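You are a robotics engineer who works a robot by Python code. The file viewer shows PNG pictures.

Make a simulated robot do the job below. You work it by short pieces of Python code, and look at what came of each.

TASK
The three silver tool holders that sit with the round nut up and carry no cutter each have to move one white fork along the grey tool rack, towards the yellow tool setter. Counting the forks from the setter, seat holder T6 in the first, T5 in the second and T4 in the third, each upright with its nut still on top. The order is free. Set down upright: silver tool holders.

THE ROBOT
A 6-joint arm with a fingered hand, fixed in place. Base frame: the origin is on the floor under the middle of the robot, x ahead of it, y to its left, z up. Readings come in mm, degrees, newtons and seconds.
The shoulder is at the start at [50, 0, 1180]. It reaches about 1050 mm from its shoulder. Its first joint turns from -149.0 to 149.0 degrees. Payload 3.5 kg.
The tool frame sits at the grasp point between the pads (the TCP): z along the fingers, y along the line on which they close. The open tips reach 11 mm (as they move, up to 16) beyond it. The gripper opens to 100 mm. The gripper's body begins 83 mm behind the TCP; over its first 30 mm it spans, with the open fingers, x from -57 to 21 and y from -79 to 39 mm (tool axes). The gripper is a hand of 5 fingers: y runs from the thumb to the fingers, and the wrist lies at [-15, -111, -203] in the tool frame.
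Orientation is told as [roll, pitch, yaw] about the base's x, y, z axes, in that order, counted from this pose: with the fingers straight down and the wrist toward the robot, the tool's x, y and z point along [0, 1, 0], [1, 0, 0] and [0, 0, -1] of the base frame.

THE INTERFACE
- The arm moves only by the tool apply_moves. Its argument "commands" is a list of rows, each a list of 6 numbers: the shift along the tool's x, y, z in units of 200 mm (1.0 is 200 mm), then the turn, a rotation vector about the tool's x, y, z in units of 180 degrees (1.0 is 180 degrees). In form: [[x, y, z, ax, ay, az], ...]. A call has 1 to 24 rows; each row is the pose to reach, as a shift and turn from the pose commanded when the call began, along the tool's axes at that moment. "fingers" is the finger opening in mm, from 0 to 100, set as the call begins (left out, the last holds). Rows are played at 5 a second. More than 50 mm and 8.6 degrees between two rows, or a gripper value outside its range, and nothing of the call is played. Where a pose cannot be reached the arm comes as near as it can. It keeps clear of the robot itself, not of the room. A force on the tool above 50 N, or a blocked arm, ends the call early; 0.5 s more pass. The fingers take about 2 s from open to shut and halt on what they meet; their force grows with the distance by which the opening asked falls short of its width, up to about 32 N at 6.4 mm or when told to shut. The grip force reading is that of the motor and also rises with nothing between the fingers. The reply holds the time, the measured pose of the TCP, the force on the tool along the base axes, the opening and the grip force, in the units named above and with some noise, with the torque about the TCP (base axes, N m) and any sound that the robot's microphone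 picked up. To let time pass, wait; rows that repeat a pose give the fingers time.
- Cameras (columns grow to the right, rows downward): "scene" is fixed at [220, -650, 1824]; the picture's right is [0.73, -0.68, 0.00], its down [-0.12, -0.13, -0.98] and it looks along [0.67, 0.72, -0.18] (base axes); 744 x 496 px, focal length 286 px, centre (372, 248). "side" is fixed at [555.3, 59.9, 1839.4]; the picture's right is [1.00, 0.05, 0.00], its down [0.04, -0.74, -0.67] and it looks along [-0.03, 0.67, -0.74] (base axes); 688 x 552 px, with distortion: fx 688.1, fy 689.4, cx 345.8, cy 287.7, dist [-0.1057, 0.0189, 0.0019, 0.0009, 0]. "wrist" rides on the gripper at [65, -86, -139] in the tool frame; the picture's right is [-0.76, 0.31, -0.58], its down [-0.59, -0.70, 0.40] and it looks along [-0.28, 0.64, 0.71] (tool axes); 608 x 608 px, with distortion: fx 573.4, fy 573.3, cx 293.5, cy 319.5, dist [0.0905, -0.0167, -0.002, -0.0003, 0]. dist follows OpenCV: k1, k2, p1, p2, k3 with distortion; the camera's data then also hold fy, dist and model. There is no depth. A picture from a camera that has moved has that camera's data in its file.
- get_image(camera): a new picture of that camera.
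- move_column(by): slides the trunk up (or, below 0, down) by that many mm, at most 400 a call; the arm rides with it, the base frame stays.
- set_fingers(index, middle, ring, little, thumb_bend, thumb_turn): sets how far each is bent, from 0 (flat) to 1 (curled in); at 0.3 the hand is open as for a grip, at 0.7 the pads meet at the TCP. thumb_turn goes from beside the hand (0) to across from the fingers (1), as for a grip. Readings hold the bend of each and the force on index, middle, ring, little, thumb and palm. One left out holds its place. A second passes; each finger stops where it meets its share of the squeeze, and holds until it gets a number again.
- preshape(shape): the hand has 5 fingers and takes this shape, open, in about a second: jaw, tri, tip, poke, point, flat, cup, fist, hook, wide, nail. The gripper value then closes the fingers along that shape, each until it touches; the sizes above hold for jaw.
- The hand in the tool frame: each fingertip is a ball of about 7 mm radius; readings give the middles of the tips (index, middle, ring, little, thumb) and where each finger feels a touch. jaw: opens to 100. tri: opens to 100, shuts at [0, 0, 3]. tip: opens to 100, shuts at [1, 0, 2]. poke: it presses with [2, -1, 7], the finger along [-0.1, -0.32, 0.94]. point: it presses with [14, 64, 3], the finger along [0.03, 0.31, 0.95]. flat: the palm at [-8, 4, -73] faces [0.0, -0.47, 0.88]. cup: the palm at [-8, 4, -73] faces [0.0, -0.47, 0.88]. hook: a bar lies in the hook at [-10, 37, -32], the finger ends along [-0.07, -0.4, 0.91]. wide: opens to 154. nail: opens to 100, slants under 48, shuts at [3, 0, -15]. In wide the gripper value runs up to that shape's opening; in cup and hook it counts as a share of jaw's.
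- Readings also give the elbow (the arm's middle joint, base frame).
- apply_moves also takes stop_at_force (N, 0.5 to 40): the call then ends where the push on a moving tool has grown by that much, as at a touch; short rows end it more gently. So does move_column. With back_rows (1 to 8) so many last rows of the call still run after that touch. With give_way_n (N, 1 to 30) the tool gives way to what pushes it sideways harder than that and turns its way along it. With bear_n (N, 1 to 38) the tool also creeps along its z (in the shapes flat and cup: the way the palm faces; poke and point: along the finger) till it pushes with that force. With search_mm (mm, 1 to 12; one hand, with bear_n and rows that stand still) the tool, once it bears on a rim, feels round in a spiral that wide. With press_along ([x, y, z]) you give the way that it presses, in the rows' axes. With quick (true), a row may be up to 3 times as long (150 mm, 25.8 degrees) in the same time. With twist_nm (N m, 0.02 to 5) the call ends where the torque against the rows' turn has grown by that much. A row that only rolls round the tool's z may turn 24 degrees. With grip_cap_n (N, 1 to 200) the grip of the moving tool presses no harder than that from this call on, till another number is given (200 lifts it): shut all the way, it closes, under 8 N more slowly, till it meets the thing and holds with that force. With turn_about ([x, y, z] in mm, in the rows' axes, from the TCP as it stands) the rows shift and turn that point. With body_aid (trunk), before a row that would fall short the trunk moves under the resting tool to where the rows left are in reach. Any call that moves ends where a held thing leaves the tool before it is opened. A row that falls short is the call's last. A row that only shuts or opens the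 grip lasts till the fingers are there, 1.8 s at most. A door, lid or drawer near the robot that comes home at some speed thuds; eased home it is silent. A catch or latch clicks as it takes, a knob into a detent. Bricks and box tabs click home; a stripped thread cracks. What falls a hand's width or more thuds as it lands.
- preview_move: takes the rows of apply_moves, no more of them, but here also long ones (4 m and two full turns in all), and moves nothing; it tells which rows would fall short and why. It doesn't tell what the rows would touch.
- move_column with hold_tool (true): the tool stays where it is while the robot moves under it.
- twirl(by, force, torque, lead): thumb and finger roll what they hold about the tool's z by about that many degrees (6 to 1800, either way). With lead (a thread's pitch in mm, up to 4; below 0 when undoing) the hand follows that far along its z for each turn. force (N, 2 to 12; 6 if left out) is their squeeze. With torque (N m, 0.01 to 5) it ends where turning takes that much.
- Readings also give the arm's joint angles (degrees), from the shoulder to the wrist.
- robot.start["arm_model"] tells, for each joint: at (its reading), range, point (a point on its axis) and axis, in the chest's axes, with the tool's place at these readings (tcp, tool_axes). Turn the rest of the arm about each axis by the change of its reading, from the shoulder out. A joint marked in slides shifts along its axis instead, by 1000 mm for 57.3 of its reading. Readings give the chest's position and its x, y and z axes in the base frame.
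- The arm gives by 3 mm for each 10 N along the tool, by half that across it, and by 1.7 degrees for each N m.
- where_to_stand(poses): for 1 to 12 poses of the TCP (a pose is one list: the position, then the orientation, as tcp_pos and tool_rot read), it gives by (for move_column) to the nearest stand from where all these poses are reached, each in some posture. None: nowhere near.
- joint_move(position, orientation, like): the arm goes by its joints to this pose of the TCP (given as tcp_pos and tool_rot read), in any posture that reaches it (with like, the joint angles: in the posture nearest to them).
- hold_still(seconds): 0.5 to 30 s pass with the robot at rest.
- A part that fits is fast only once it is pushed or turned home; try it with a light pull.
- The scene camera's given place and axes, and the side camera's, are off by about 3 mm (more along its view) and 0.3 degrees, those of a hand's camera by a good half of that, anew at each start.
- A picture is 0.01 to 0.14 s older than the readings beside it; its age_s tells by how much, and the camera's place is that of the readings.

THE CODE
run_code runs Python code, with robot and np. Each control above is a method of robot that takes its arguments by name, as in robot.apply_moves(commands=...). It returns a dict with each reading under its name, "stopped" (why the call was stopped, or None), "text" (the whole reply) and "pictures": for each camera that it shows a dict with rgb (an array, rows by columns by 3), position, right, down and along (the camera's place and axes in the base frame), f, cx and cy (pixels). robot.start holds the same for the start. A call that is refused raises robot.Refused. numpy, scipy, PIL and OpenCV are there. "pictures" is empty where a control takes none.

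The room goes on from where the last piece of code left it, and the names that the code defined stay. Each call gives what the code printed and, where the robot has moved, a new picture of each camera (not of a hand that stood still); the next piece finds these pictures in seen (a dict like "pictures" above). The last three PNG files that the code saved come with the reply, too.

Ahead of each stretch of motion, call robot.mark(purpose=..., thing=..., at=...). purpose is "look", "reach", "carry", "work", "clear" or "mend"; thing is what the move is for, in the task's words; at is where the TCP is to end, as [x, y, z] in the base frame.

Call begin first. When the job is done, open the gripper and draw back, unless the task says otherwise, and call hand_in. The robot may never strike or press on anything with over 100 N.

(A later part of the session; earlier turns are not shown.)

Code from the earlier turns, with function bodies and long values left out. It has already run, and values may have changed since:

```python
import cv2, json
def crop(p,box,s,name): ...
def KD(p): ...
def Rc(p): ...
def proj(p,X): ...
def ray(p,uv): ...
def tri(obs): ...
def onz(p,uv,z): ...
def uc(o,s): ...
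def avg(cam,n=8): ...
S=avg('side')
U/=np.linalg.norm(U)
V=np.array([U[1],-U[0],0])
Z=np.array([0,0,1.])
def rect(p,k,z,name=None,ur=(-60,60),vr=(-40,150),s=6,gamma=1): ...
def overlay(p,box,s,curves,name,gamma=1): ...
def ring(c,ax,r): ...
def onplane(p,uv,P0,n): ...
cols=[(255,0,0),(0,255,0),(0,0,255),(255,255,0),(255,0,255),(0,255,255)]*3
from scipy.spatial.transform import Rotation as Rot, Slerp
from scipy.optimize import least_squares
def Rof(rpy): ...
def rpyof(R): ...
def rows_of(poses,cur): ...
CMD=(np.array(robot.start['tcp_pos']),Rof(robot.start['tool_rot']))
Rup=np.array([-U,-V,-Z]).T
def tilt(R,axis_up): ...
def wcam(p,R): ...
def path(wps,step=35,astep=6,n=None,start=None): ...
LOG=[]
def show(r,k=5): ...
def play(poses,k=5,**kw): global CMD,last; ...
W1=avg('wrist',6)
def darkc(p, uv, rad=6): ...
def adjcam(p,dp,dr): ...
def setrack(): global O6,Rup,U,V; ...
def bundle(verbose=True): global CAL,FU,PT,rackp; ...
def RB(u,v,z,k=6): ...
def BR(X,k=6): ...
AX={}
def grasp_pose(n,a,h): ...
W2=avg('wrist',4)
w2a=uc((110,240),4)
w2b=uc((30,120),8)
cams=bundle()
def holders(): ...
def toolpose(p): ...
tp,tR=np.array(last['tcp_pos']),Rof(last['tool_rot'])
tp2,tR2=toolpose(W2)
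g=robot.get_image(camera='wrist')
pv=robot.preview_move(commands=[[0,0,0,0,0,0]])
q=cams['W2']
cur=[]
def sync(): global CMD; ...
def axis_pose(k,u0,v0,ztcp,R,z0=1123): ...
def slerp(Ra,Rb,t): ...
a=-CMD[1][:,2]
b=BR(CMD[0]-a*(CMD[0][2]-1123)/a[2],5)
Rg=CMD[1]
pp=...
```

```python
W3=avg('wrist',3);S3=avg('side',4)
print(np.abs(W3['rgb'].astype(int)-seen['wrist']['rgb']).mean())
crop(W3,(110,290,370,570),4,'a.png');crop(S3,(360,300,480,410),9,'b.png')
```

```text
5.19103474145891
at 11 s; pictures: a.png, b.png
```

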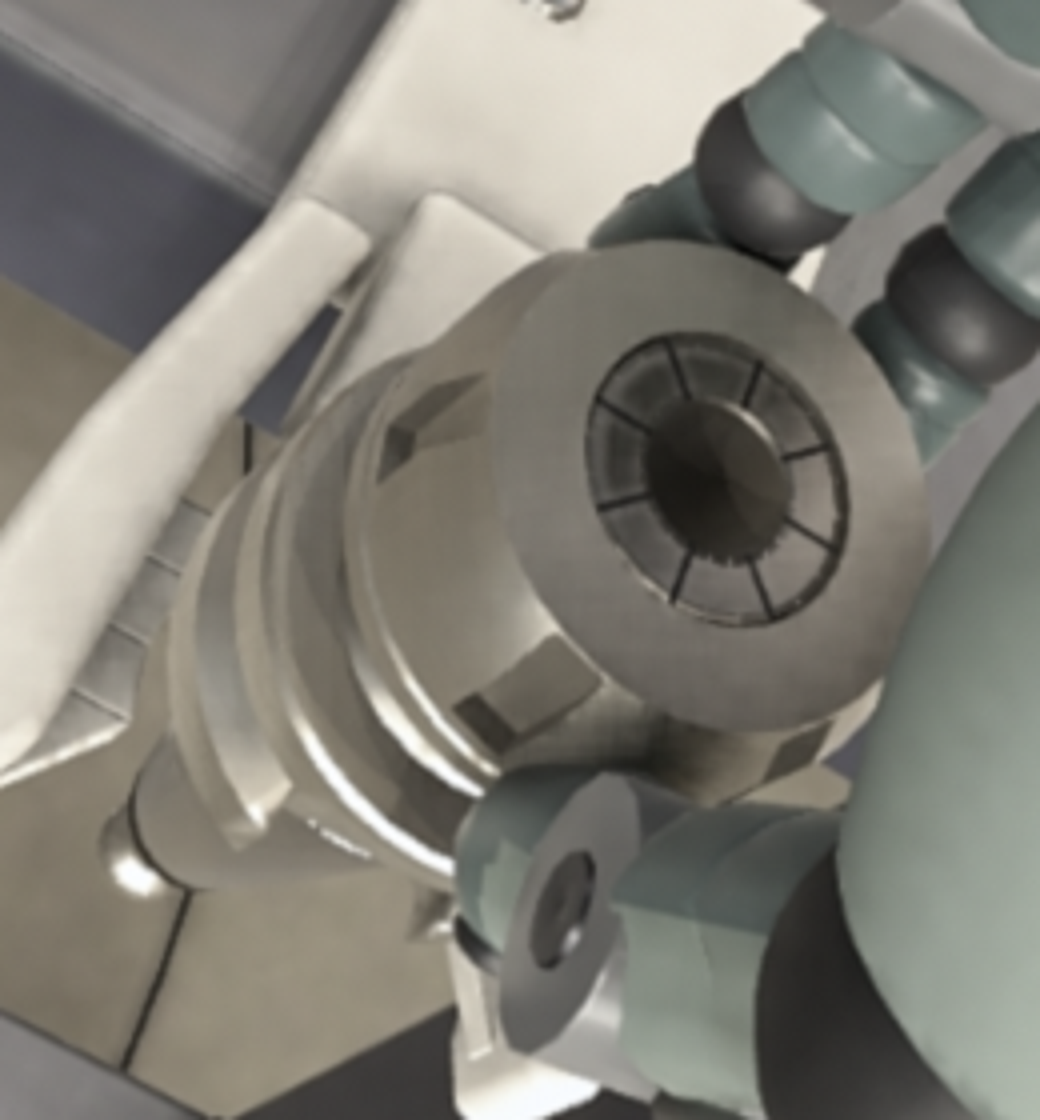

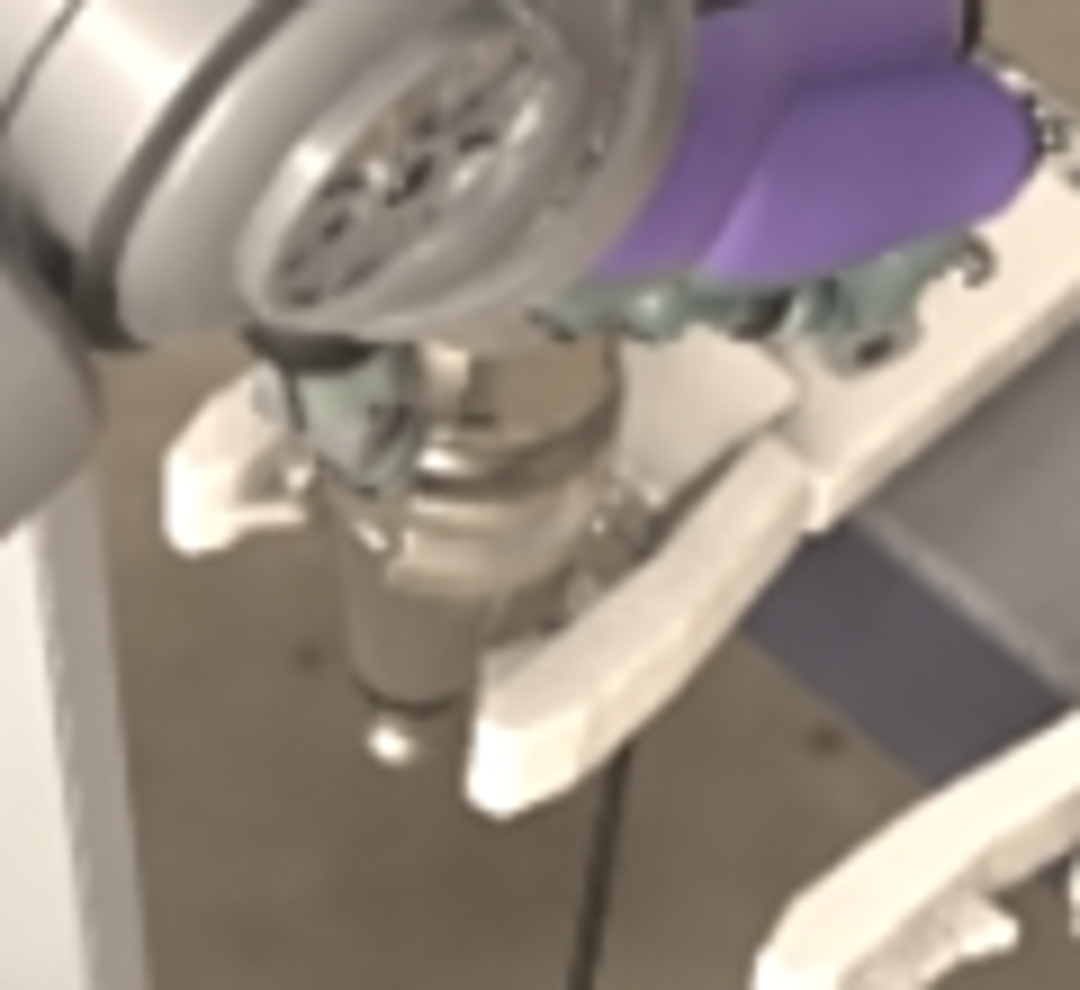

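```python
def cw(p): return adjcam(p,CAL[6:9],CAL[9:12])
def cs(p): return adjcam(p,CAL[0:3],CAL[3:6])
def ringpts(p,c,ax,r0,search=5,mode='dark',n=48):
    g=cv2.GaussianBlur(p['rgb'].astype(np.float32).mean(2),(0,0),.6)
    X=ring(c,ax,r0)[:-1];uv=proj(p,X);c2=proj(p,c)[0];out=[]
    for q in uv:
        d=(q-c2)/np.linalg.norm(q-c2);ts=np.arange(-search,search,.1)
        xy=(q+ts[:,None]*d).astype(np.float32);v=cv2.remap(g,xy[None,:,0],xy[None,:,1],cv2.INTER_CUBIC)[0]
        i=np.argmin(v)
        if 3<i<len(ts)-4: out.append(xy[i])
    return np.array(out)
def ringres(p,pts,c,ax):
    return np.array([np.linalg.norm(onplane(p,uv,c,ax)-c) for uv in pts])
q=cams['W2'];pts=ringpts(q,PT['n5'],AX['5'],10.5);rr=ringres(q,pts,PT['n5'],AX['5']);RC=np.median(rr);print(RC,rr.std(),len(rr))
def fit_holder(q,nuv,suv,sq=None,ssuv=None,L=122.2,n0=None,a0=Z):
    n=onplane(q,nuv,n0,a0);a=a0.copy()
    def un(x): a=np.r_[x[3:5],1];return x[:3],a/np.linalg.norm(a)
    x=np.r_[n,a[:2]/a[2]];pts=[]
    for it in range(3):
        def res(x):
            n,a=un(x);r=[(proj(q,n)[0]-nuv)/.5,(n-n0)/(2 if it==0 else 10)]
            if suv is not None: r.append((proj(q,n-a*L)[0]-suv)/.7)
            if ssuv is not None: r.append((proj(sq,n-a*L)[0]-ssuv)/.7)
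            if len(pts): r.append((ringres(q,pts,n,a)-RC)/.25)
            return np.concatenate(r)
        so=least_squares(res,x,loss='soft_l1');x=so.x;n,a=un(x);pts=ringpts(q,n,a,RC,4)
    print('cost',so.cost,len(so.fun))
    return n,a
def report(n,a,k):
    tp,tR=np.array(last['tcp_pos']),Rof(last['tool_rot'])
    print('nut',BR(n,k),'lean u,v',np.degrees(np.arcsin([a@U,a@V])),'flange bottom',BR(n-a*51.5,k),'stud',BR(n-a*122,k))
    print('in tool: nut',tR.T@(n-tp),'axis deg',np.degrees(np.arcsin((tR.T@a)[:2])))
w3=uc((110,290),4);s3=uc((360,300),9)
tp,tR=np.array(last['tcp_pos']),Rof(last['tool_rot'])
n,a=fit_holder(cw(W3),w3(718,480),w3(150,842),cs(S3),s3(393,735),n0=tp+tR@[0,0,-9.5],a0=-tR[:,2]);report(n,a,5)
n,a=fit_holder(cw(W3),w3(718,480),w3(150,842),n0=tp+tR@[0,0,-9.5],a0=-tR[:,2]);report(n,a,5)
prof=[(0,RC),(0,18.3),(19,20.7),(32,22.7),(51.5,22.7),(103,9),(122,5.5)]
def draw(q,n,a,box,s,name): overlay(q,box,s,[(ring(n-a*h,a,r),c) for (h,r),c in zip(prof,cols)],name)
draw(cw(W3),n,a,(110,290,370,570),4,'a.png')
```

```text
10.668451429913354 0.43353108819412584 57
cost 26.673820022553514 61
nut [   3.86   96.27 1197.39] lean u,v [2.76 0.56] flange bottom [   1.38   95.76 1145.95] stud [  -2.02   95.07 1075.53]
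in tool: nut [ 5.6   0.81 -8.35] axis deg [4.24 0.43]
cost 25.325829087404866 59
nut [   3.85   96.26 1197.37] lean u,v [2.71 0.61] flange bottom [   1.42   95.71 1145.93] stud [  -1.91   94.95 1075.52]
in tool: nut [ 5.61  0.82 -8.34] axis deg [4.29 0.38]
at 11 s; pictures: a.png
```

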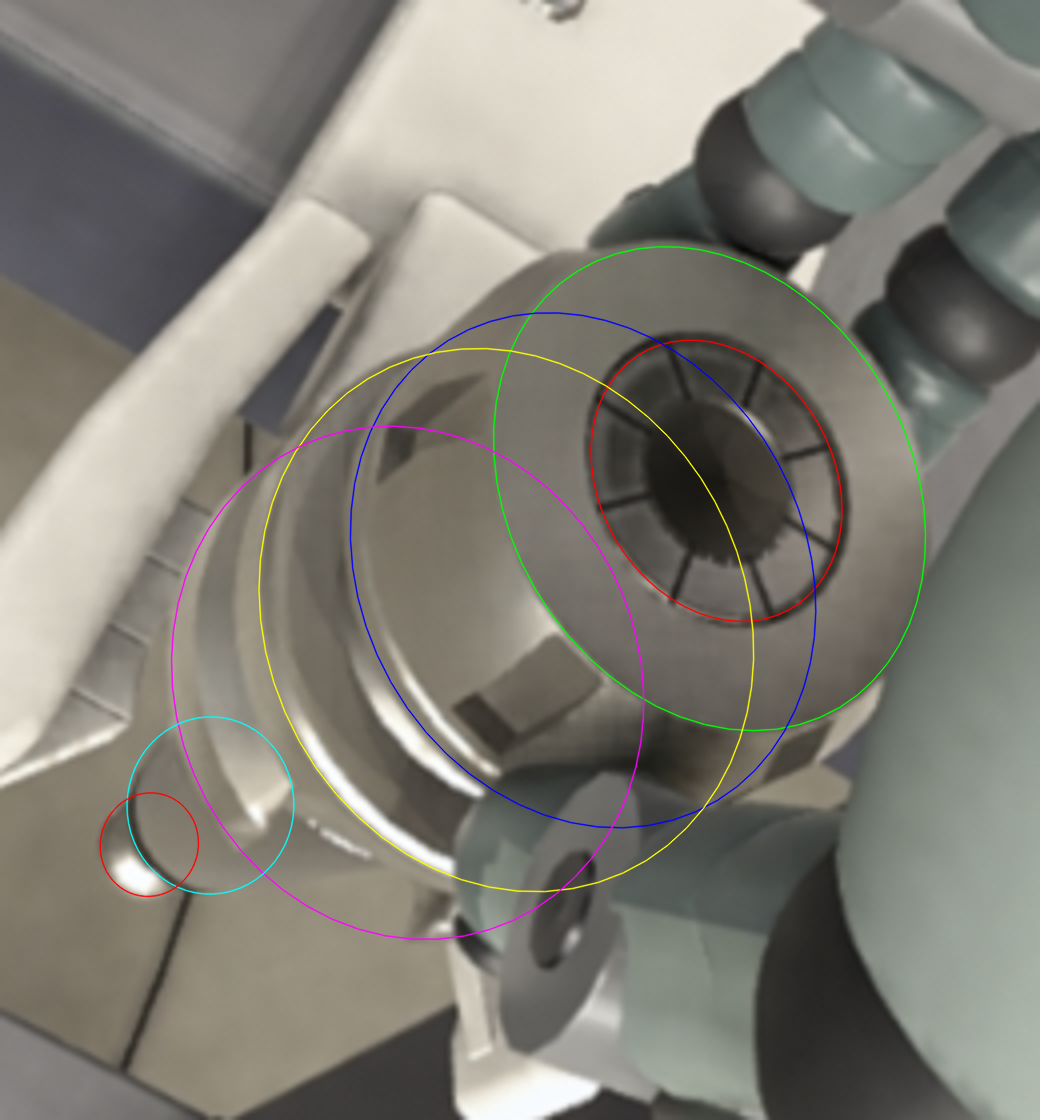

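```python
def inhand(n,a):
    # holder pose relative to the commanded tool pose
    return CMD[1].T@(n-CMD[0]),CMD[1].T@a
def pose_for(H,nut,axis=Z):
    ht,at=H;R=Rup.copy();cur=R@at;c=np.cross(cur,axis)
    R=Rot.from_rotvec(c/max(np.linalg.norm(c),1e-9)*np.arcsin(np.linalg.norm(c))).as_matrix()@R
    return (nut-R@ht,R)
H=inhand(n,a);print(H)
T=pose_for(H,RB(0,96,1222,5));print(BR(T[0],5),rpyof(T[1]))
r=play(path([T],n=4))
```

```text
(array([ 4.32,  0.98, -8.47]), array([ 0.07,  0.01, -1.  ]))
[   3.7    96.93 1213.24] [ 4.09 -0.38 45.21]
t 12.4 stopped None | rack [   3.38   96.53 1213.1 ] cmd [   3.7    96.93 1213.24] rot [4.5, -0.5, 45.2] cmdrot [ 4.09 -0.38 45.21]
 F(u,v,z) [-0.07  0.35 -5.2 ] M [0.04 0.01 0.  ] w 27.7 ff 31.7 [17.1, 11.3, 0.0, 0.1, 28.7, 0.0]
 tips [[9.7, 24.7, 3.9], [-11.4, 18.8, 3.0], [-22.6, -19.6, -54.7], [-31.4, -17.5, -63.2], [-0.1, -23.8, 2.5]]
  ['touch: [[10.2, 21.1, 4.0], [-8.1, 16.1, 2.9], -, -, [1.0, -19.7, 2.7]]', 'joint angles: [-43.1, 108.7, 0.0, 14.4, 5.2, -71.2, -0.7]', "joints allow a turn about the tool's z of: [80.0, -60.0]", 'trunk travel left (down, up): [-675.0, 35.0]']
at 12 s; pictures: scene, wrist, side
```

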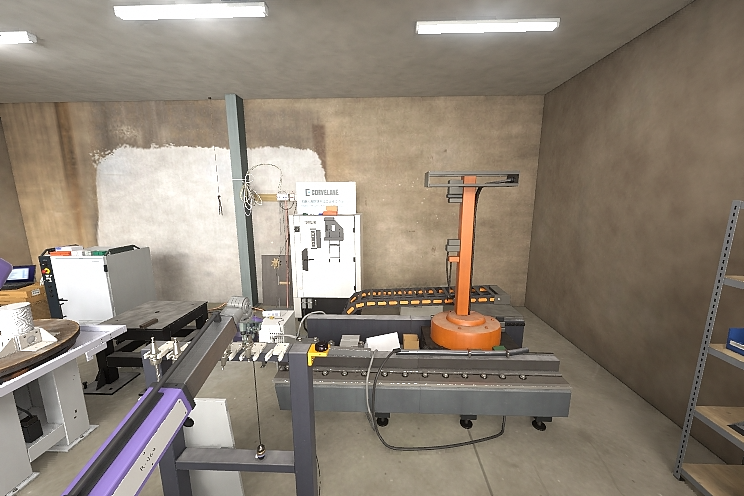

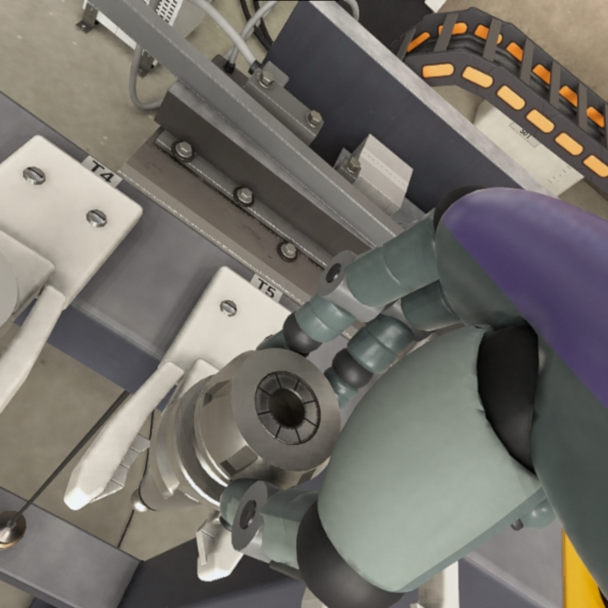

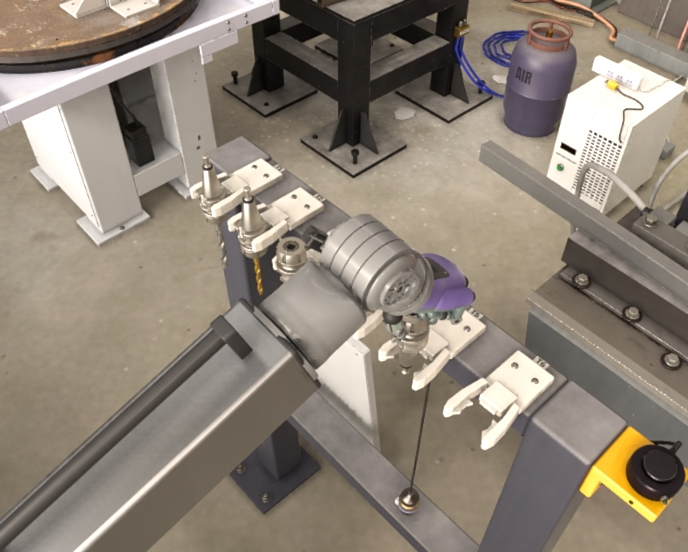

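```python
def track(p0,p1,uv,half,srch=14):
    g0=p0['rgb'].astype(np.float32).mean(2);g1=p1['rgb'].astype(np.float32).mean(2)
    t=cv2.getRectSubPix(g0,(2*half+1,2*half+1),tuple(map(float,uv)));im=cv2.getRectSubPix(g1,(2*(half+srch)+1,)*2,tuple(map(float,uv)))
    m=cv2.matchTemplate(im,t,cv2.TM_CCOEFF_NORMED);m=cv2.resize(m,None,fx=8,fy=8,interpolation=cv2.INTER_CUBIC)
    _,v,_,l=cv2.minMaxLoc(m);return np.array(uv)+(np.array(l)+.5)/8-.5-srch,v
W4=avg('wrist',3);S4=avg('side',3)
nuv,v1=track(W3,W4,w3(718,480),40);suv,v2=track(W3,W4,w3(135,872),7);suv=suv+np.subtract(w3(150,842),w3(135,872));print(nuv,v1,suv,v2,w3(718,480),w3(150,842))
tp,tR=np.array(last['tcp_pos']),Rof(last['tool_rot'])
n,a=fit_holder(cw(W4),nuv,suv,n0=tp+tR@[5,1,-8.5],a0=Z);report(n,a,5)
draw(cw(W4),n,a,(50,290,370,600),4,'a.png');draw(cs(S4),n,a,(360,300,480,410),9,'b.png')
print(last['bend'],[l['bend'] for l in LOG[-3:]])
```

```text
[287.56 407.94] 0.9550893306732178 [143.56 498.19] 0.9925395846366882 (289.125, 409.625) (147.125, 500.125)
cost 24.761687665366452 58
nut [  -1.61   96.01 1220.63] lean u,v [0.82 0.13] flange bottom [  -2.34   95.89 1169.14] stud [  -3.35   95.73 1098.65]
in tool: nut [ 5.57  0.59 -7.11] axis deg [3.68 0.37]
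[0.56, 0.61, 1.0, 1.0, 0.55, 1.0] [[0.57, 0.57, 0.98, 1.0, 0.55, 1.0], [0.56, 0.6, 1.0, 1.0, 0.58, 1.0], [0.56, 0.61, 1.0, 1.0, 0.55, 1.0]]
at 12 s; pictures: a.png, b.png
```

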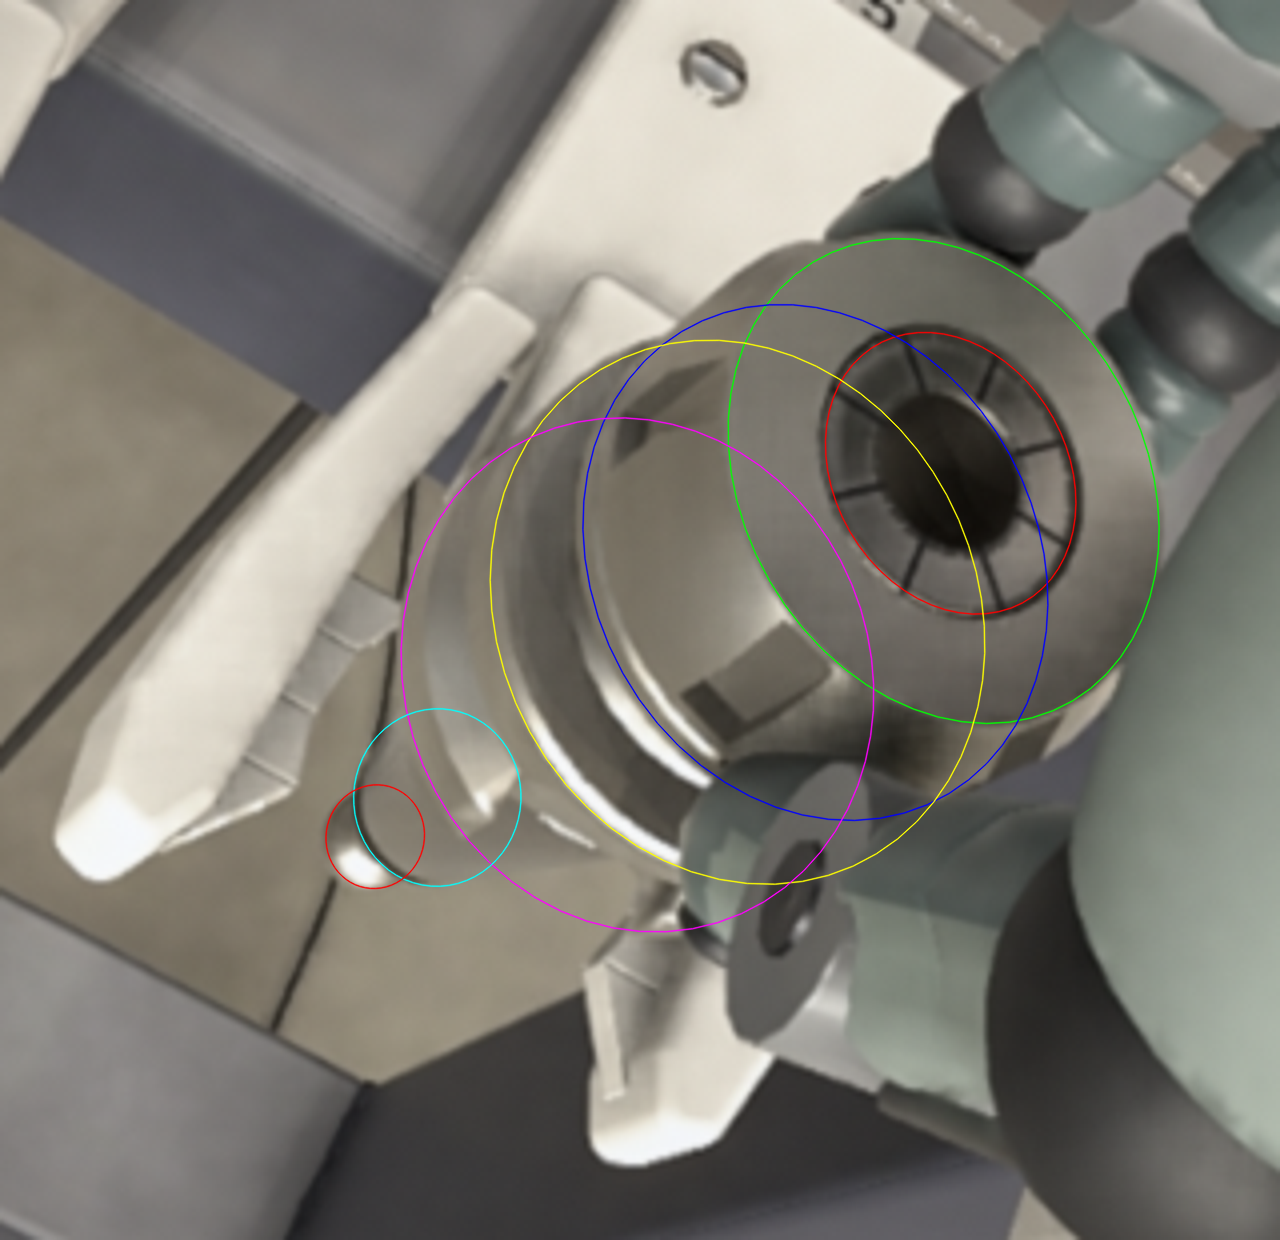

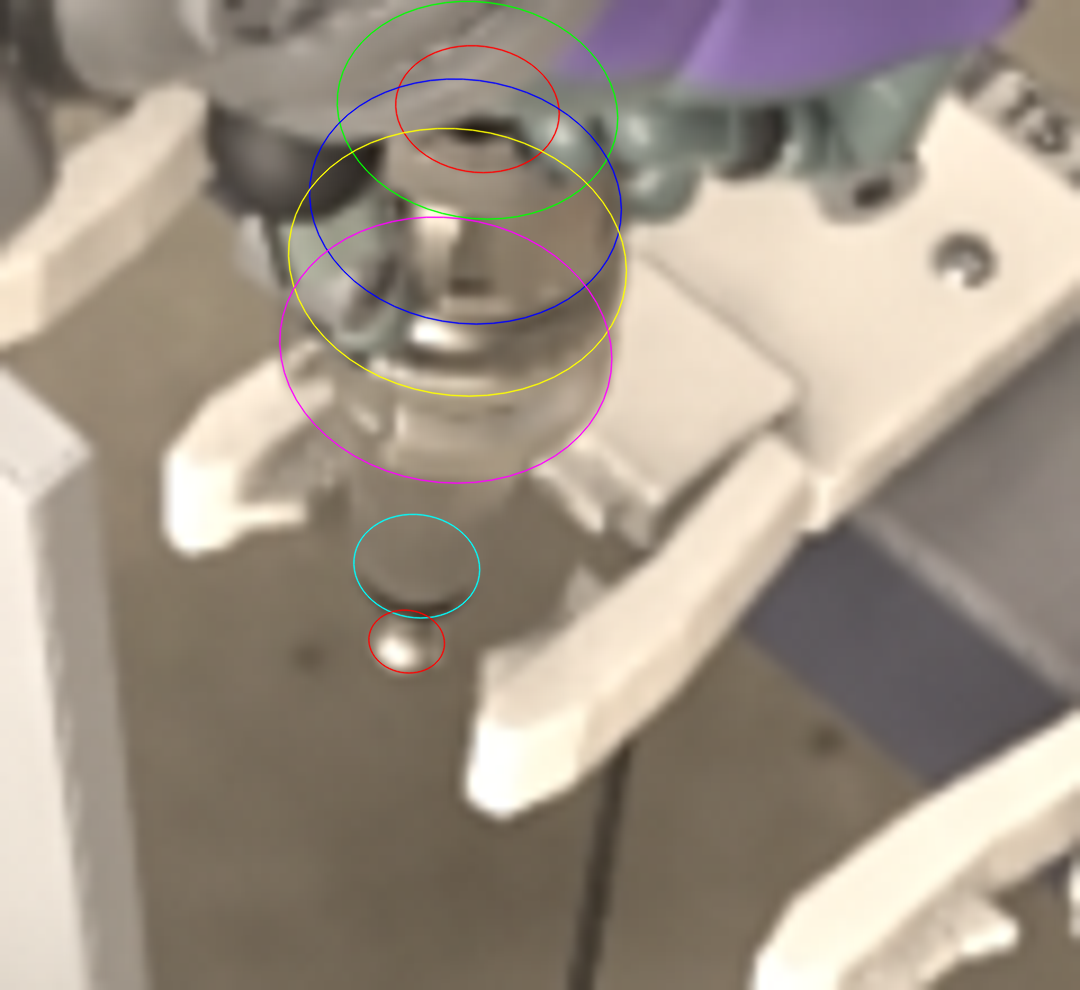

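```python
w4=uc((50,290),4)
for nm,a_,b_ in [('L front',s3(305,512),w4(294,782)),('R front',s3(485,652),w4(590,965)),('5a',None,w4(714,73))]:
    if a_ is None: print(nm,BR(onz(cw(W4),b_,rackp[2]),5));continue
    X,e=tri([(cs(S4),a_),(cw(W4),b_)]);print(nm,BR(X,5),e)
for nm,b_ in [('L rear',w4(400,612)),('L mid',w4(335,690)),('L mid root',w4(282,697)),('L front root',w4(245,757))]:
    print(nm,BR(onz(cw(W4),b_,1123),5))
rect(cw(W4),5,1123,'a.png');rect(cs(S),6,1123,'b.png',gamma=2.5);
```

```text
L front [ -17.78  103.85 1123.21] [0.13, 0.13]
R front [  17.42  104.94 1125.71] [0.96, 0.96]
5a [ -15.81    0.55 1124.26]
L rear [ -16.87   83.3  1123.  ]
L mid [ -18.72   93.78 1123.  ]
L mid root [ -22.98   97.02 1123.  ]
L front root [ -23.1   103.84 1123.  ]
at 12 s; pictures: a.png, b.png
```

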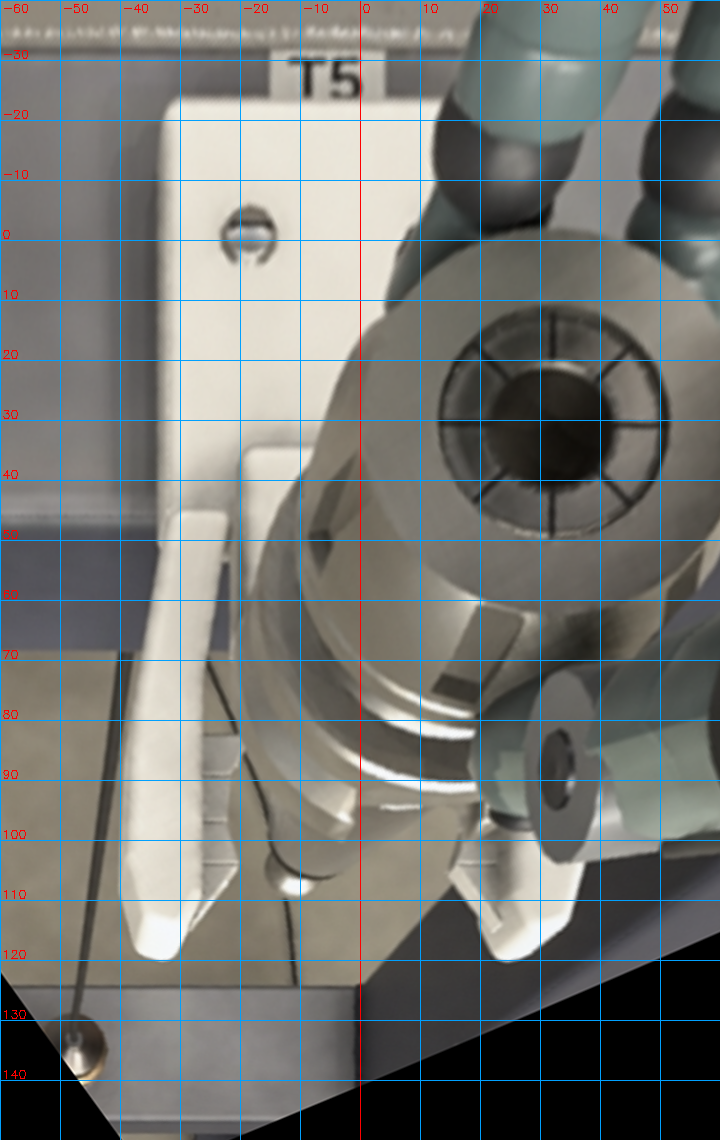

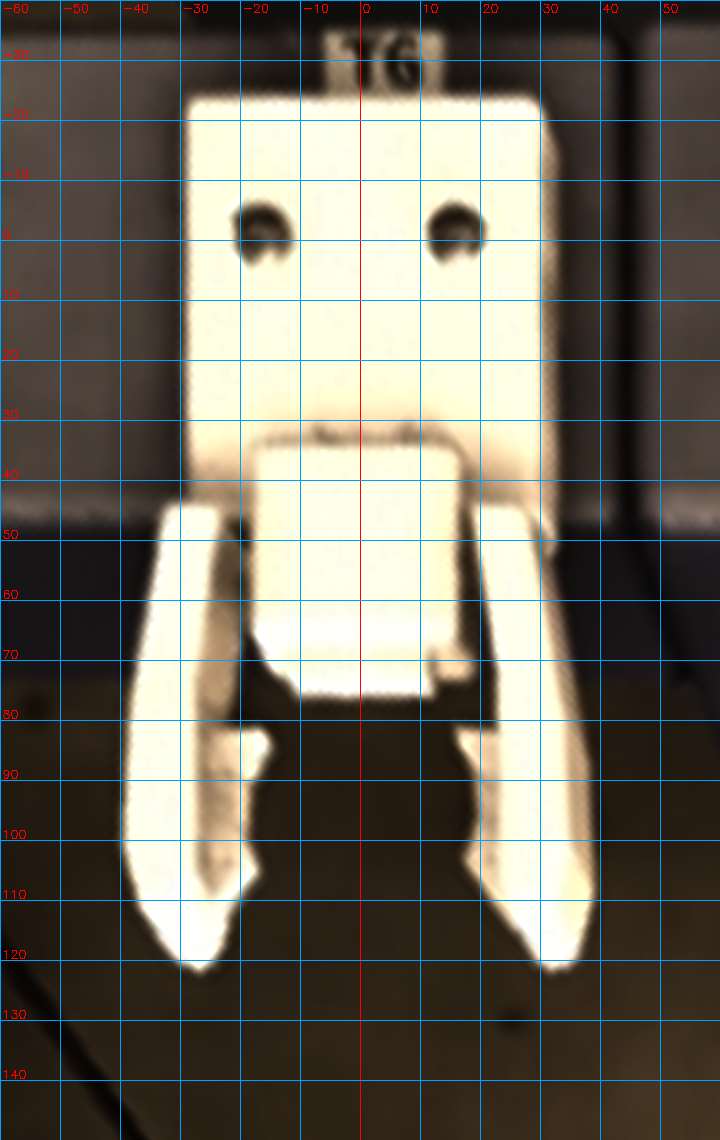

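```python
H=inhand(n,a)
wp=[pose_for(H,RB(0,97,1256,5)),pose_for(H,RB(22,98,1273,5)),pose_for(H,RB(-22,98,1273,6)),pose_for(H,RB(0,97,1254,6)),pose_for(H,RB(0.5,96.5,1197,6))]
pp=path(wp,step=24)
for p,R in pp: print(BR(p+R@H[0]+R@H[1]*-125,5))
robot.mark(purpose='carry',thing='silver tool holder T6',at=[float(x) for x in pose_for(H,RB(0,96.5,1176,6))[0]])
```

```text
[  -2.59   96.07 1106.75]
[  -1.28   96.56 1120.23]
[   0.84   97.13 1133.67]
[  16.28   97.91 1146.74]
[  35.28   98.   1148.  ]
[  57.4   98.  1148. ]
[  79.59   98.   1148.  ]
[  99.2    97.81 1145.34]
[ 112.91   97.01 1129.26]
[ 113.2    96.75 1113.72]
[ 113.35   96.59 1097.89]
[ 113.41   96.52 1083.41]
[ 113.42   96.5  1072.  ]
at 12 s; pictures: none, as the robot has not moved
```

```python
r=play(pp,k=6)
W5=avg('wrist',3);S5=avg('side',3)
nuv5,v1=track(W4,W5,nuv,40);s_,v2=track(W4,W5,suv-np.subtract(w3(150,842),w3(135,872)),7);suv5=s_+np.subtract(w3(150,842),w3(135,872));print(nuv5,v1,suv5,v2)
tp,tR=np.array(last['tcp_pos']),Rof(last['tool_rot'])
n,a=fit_holder(cw(W5),nuv5,suv5,n0=tp+tR@[5.5,1,-7],a0=Z);report(n,a,6)
draw(cw(W5),n,a,(50,260,370,600),4,'a.png');draw(cs(S5),n,a,(425,340,565,470),8,'b.png')
```

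```text
t 15.9 stopped None | rack [   6.36   96.36 1188.3 ] cmd [   5.92   97.44 1189.68] rot [3.3, -0.4, 45.4] cmdrot [ 3.28 -0.25 45.22]
 F(u,v,z) [ 0.28  0.43 -5.1 ] M [ 0.01  0.02 -0.03] w 27.4 ff 32.2 [17.0, 18.4, 0.0, 0.0, 28.4, 0.0]
 tips [[9.4, 24.4, 3.9], [-9.5, 20.0, 4.0], [-22.6, -19.6, -54.7], [-31.4, -17.5, -63.2], [-1.9, -23.9, 1.7]]
  ['touch: [[8.6, 20.7, 3.7], [-7.0, 16.9, 3.9], -, -, [-1.3, -20.1, 1.9]]', 'joint angles: [-34.0, 106.7, 0.0, 14.8, 10.1, -70.4, -10.4]', "joints allow a turn about the tool's z of: [80.0, -50.0]", 'trunk travel left (down, up): [-675.0, 35.0]']
[289.25 409.38] 0.9489319324493408 [141.12 499.62] 0.9939783811569214
cost 19.70751415975535 61
nut [   2.11   95.75 1199.23] lean u,v [ 0.33 -0.53] flange bottom [   1.82   96.23 1147.74] stud [   1.41   96.89 1077.24]
in tool: nut [  4.87   0.69 -10.67] axis deg [2.97 0.93]
at 16 s; pictures: scene, wrist, side, a.png, b.png
```

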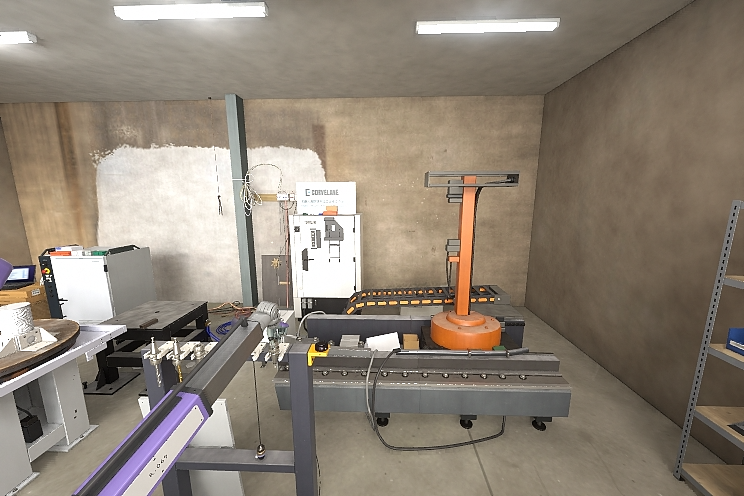

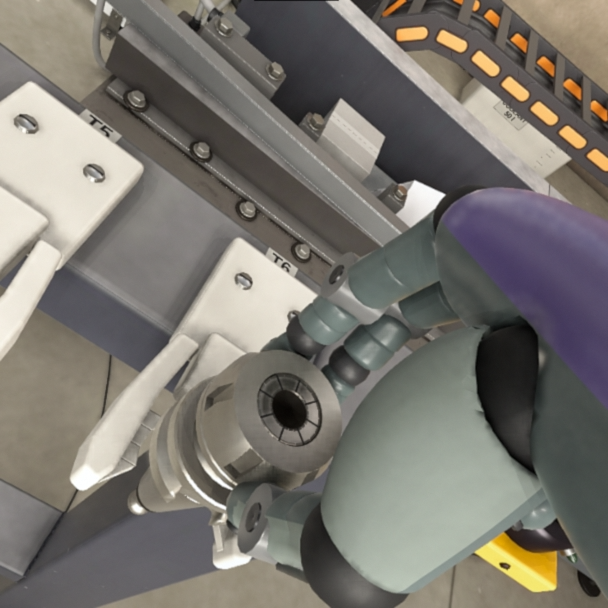

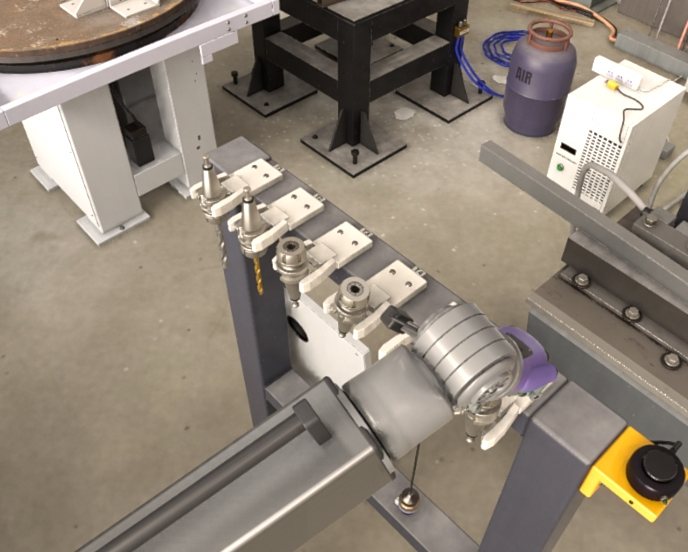

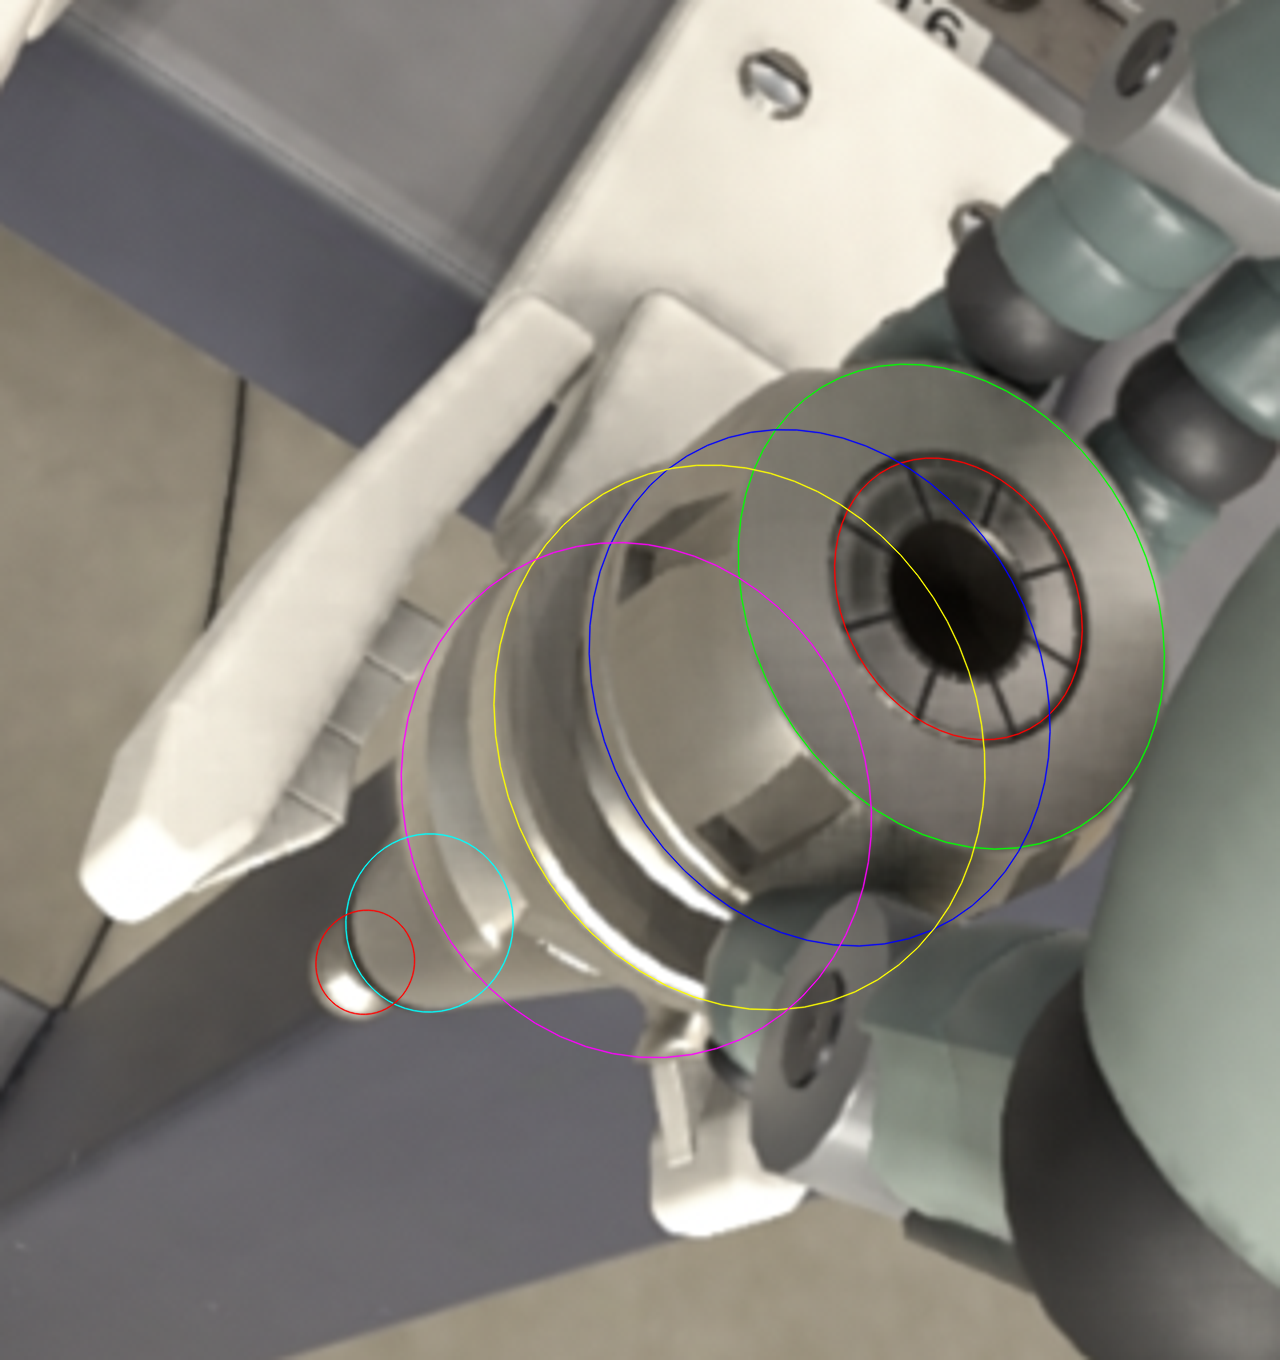

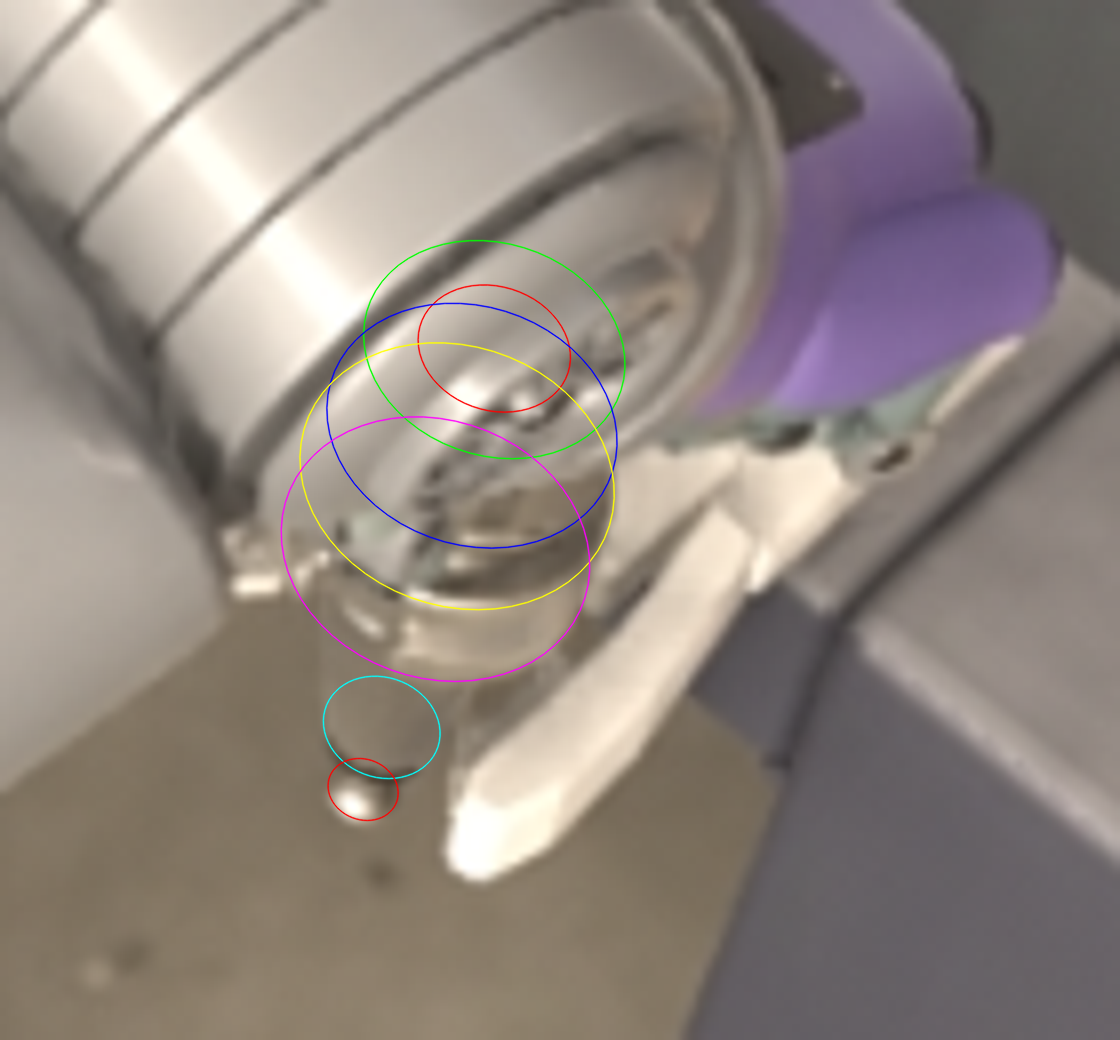

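```python
def screwc(p,uv):
    # centre of a screw hole: ellipse round the pixels that are darker than the plate
    s=6;h=17;g=p['rgb'].astype(np.float32).mean(2)
    im=cv2.resize(cv2.getRectSubPix(g,(2*h+1,2*h+1),tuple(map(float,uv))),None,fx=s,fy=s,interpolation=cv2.INTER_CUBIC)
    bg=np.median(im);m=(im<bg-38).astype(np.uint8)
    nl,lab,st,ce=cv2.connectedComponentsWithStats(m);c=im.shape[0]/2
    keep=[i for i in range(1,nl) if np.hypot(*(ce[i]-c))<11*s and st[i,4]>30 and st[i,0]>0 and st[i,1]>0 and st[i,0]+st[i,2]<2*c and st[i,1]+st[i,3]<2*c]
    pts=np.argwhere(np.isin(lab,keep))[:,::-1].astype(np.int32)
    hull=cv2.convexHull(pts);e=cv2.fitEllipse(hull)
    return np.array(uv)+(np.array(e[0])+.5)/s-.5-h
for k,uv in [('4a',w2b(196,222)),('4b',w2b(739,547)),('5a',w2a(640,145))]: print('check',k,screwc(W2,uv)-uv)
def locate(p,keys,extra=()):
    q=cw(p);obs=[(PT[k],screwc(p,proj(q,PT[k])[0])) for k in keys]+list(extra)
    def res(x):
        c=adjcam(q,x[:3],x[3:]);return np.concatenate([(proj(c,X)[0]-uv)/.4 for X,uv in obs]+[x[:3]/1.5,x[3:]/.12])
    so=least_squares(res,np.zeros(6));c=adjcam(q,so.x[:3],so.x[3:])
    d=c['position']-q['position'];print('camera shift u,v,z',np.array([U,V,Z])@d,so.x[3:],'res',so.fun[:-6]*.4);return c
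q4=locate(W4,['4a','4b','5a']);q5=locate(W5,['5a','5b','6a'])
w5=uc((50,260),4)
for nm,q,k,b_ in [('L front',q4,5,w4(294,782)),('R front',q4,5,w4(590,965)),('L front',q5,6,w5(343,820)),('R front',q5,6,w5(657,1066))]:
    print(nm,k,BR(onz(q,b_,1124),k))
n4_,a4_=fit_holder(q4,nuv,suv,n0=RB(-1,96,1221,5));print(BR(n4_,5),BR(n4_-a4_*51.5,5))
s5=uc((425,340),8)
n,a=fit_holder(q5,nuv5,suv5,cs(S5),s5(359,795),n0=n);report(n,a,6)
crop(W5,(60,400,280,580),6,'a.png')
```

```text
check 4a [0.1  0.18]
check 4b [0.12 0.02]
check 5a [ 0.04 -0.36]
camera shift u,v,z [-0.2  -0.06  0.29] [-0.02  0.    0.03] res [-0.09  0.03  0.05  0.04  0.05 -0.08]
camera shift u,v,z [-0.54 -0.99 -2.29] [0.01 0.02 0.02] res [-0.02  0.06  0.17  0.1  -0.21 -0.18]
L front 5 [ -18.    103.78 1124.  ]
R front 5 [  17.49  105.09 1124.  ]
L front 6 [ -17.36  103.24 1124.  ]
R front 6 [  19.66  108.04 1124.  ]
cost 25.03603596189391 58
[  -1.79   95.83 1220.85] [  -2.52   95.73 1169.35]
cost 19.894964673505193 63
nut [   1.56   94.78 1196.87] lean u,v [ 0.32 -0.61] flange bottom [   1.27   95.32 1145.37] stud [   0.87   96.07 1074.88]
in tool: nut [ 5.28  1.65 -8.27] axis deg [2.98 1.01]
at 16 s; pictures: a.png
```

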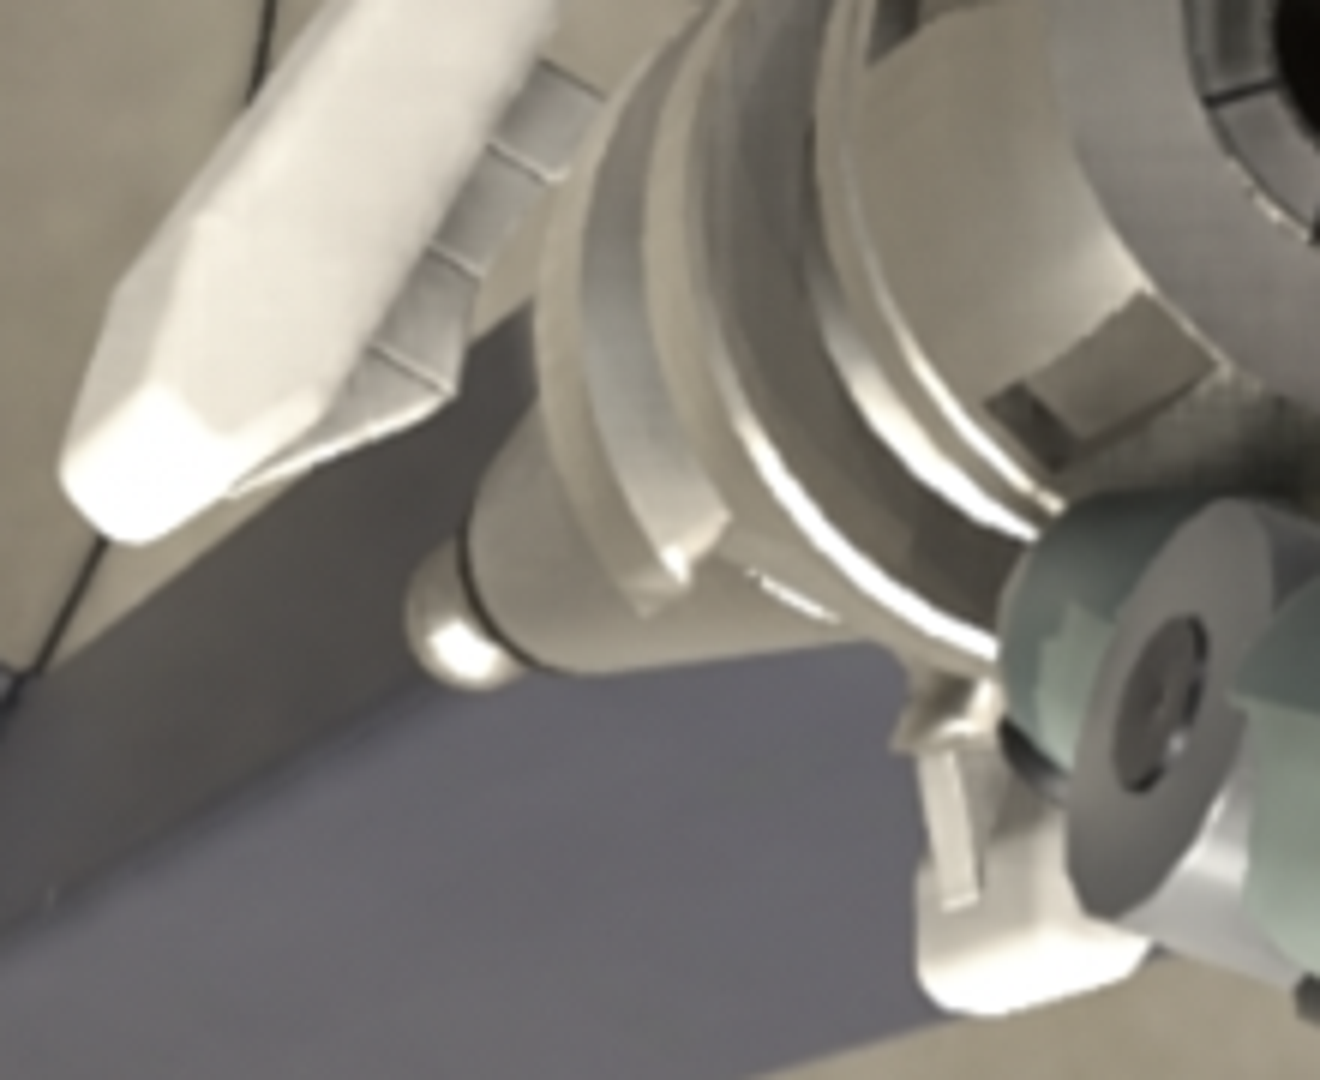

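```python
p0,Rr=CMD;d=-1.0*U+0.7*V
pp=[(p0+d*min(1,dz/8)-Z*dz,Rr) for dz in(4,8,11,14,16,18,20,22,24)]
r=play(pp,k=6,stop_at_force=4)
```

```text
t 18.4 stopped stopped in row 9: the force on the tool changed by as much as was asked; the commanded pose now lies on the row's line, as far along as the tool got | rack [   5.72   98.41 1169.1 ] cmd [   5.72   98.41 1169.1 ] rot [3.3, -0.4, 45.4] cmdrot [ 3.3 -0.4 45.4]
 F(u,v,z) [ 0.14 -0.85 -3.2 ] M [ 0.04 -0.01  0.02] w 27.4 ff 31.9 [17.5, 17.2, 0.0, 0.0, 28.4, 0.0]
 tips [[8.4, 24.9, 3.4], [-9.2, 20.1, 3.8], [-22.6, -19.6, -54.7], [-31.4, -17.5, -63.2], [-0.9, -24.8, 2.5]]
  ['touch: [[8.3, 21.4, 4.5], [-7.5, 16.6, 4.0], -, -, [-0.2, -20.0, 2.7]]', 'joint angles: [-34.2, 105.2, 0.0, 14.3, 10.1, -68.9, -10.6]', "joints allow a turn about the tool's z of: [90.0, -50.0]", 'trunk travel left (down, up): [-675.0, 35.0]', "stopped in row 9: the force on the tool changed by as much as was asked; the commanded pose now lies on the row's line, as far along as the tool got"]
at 18 s; pictures: scene, wrist, side
```

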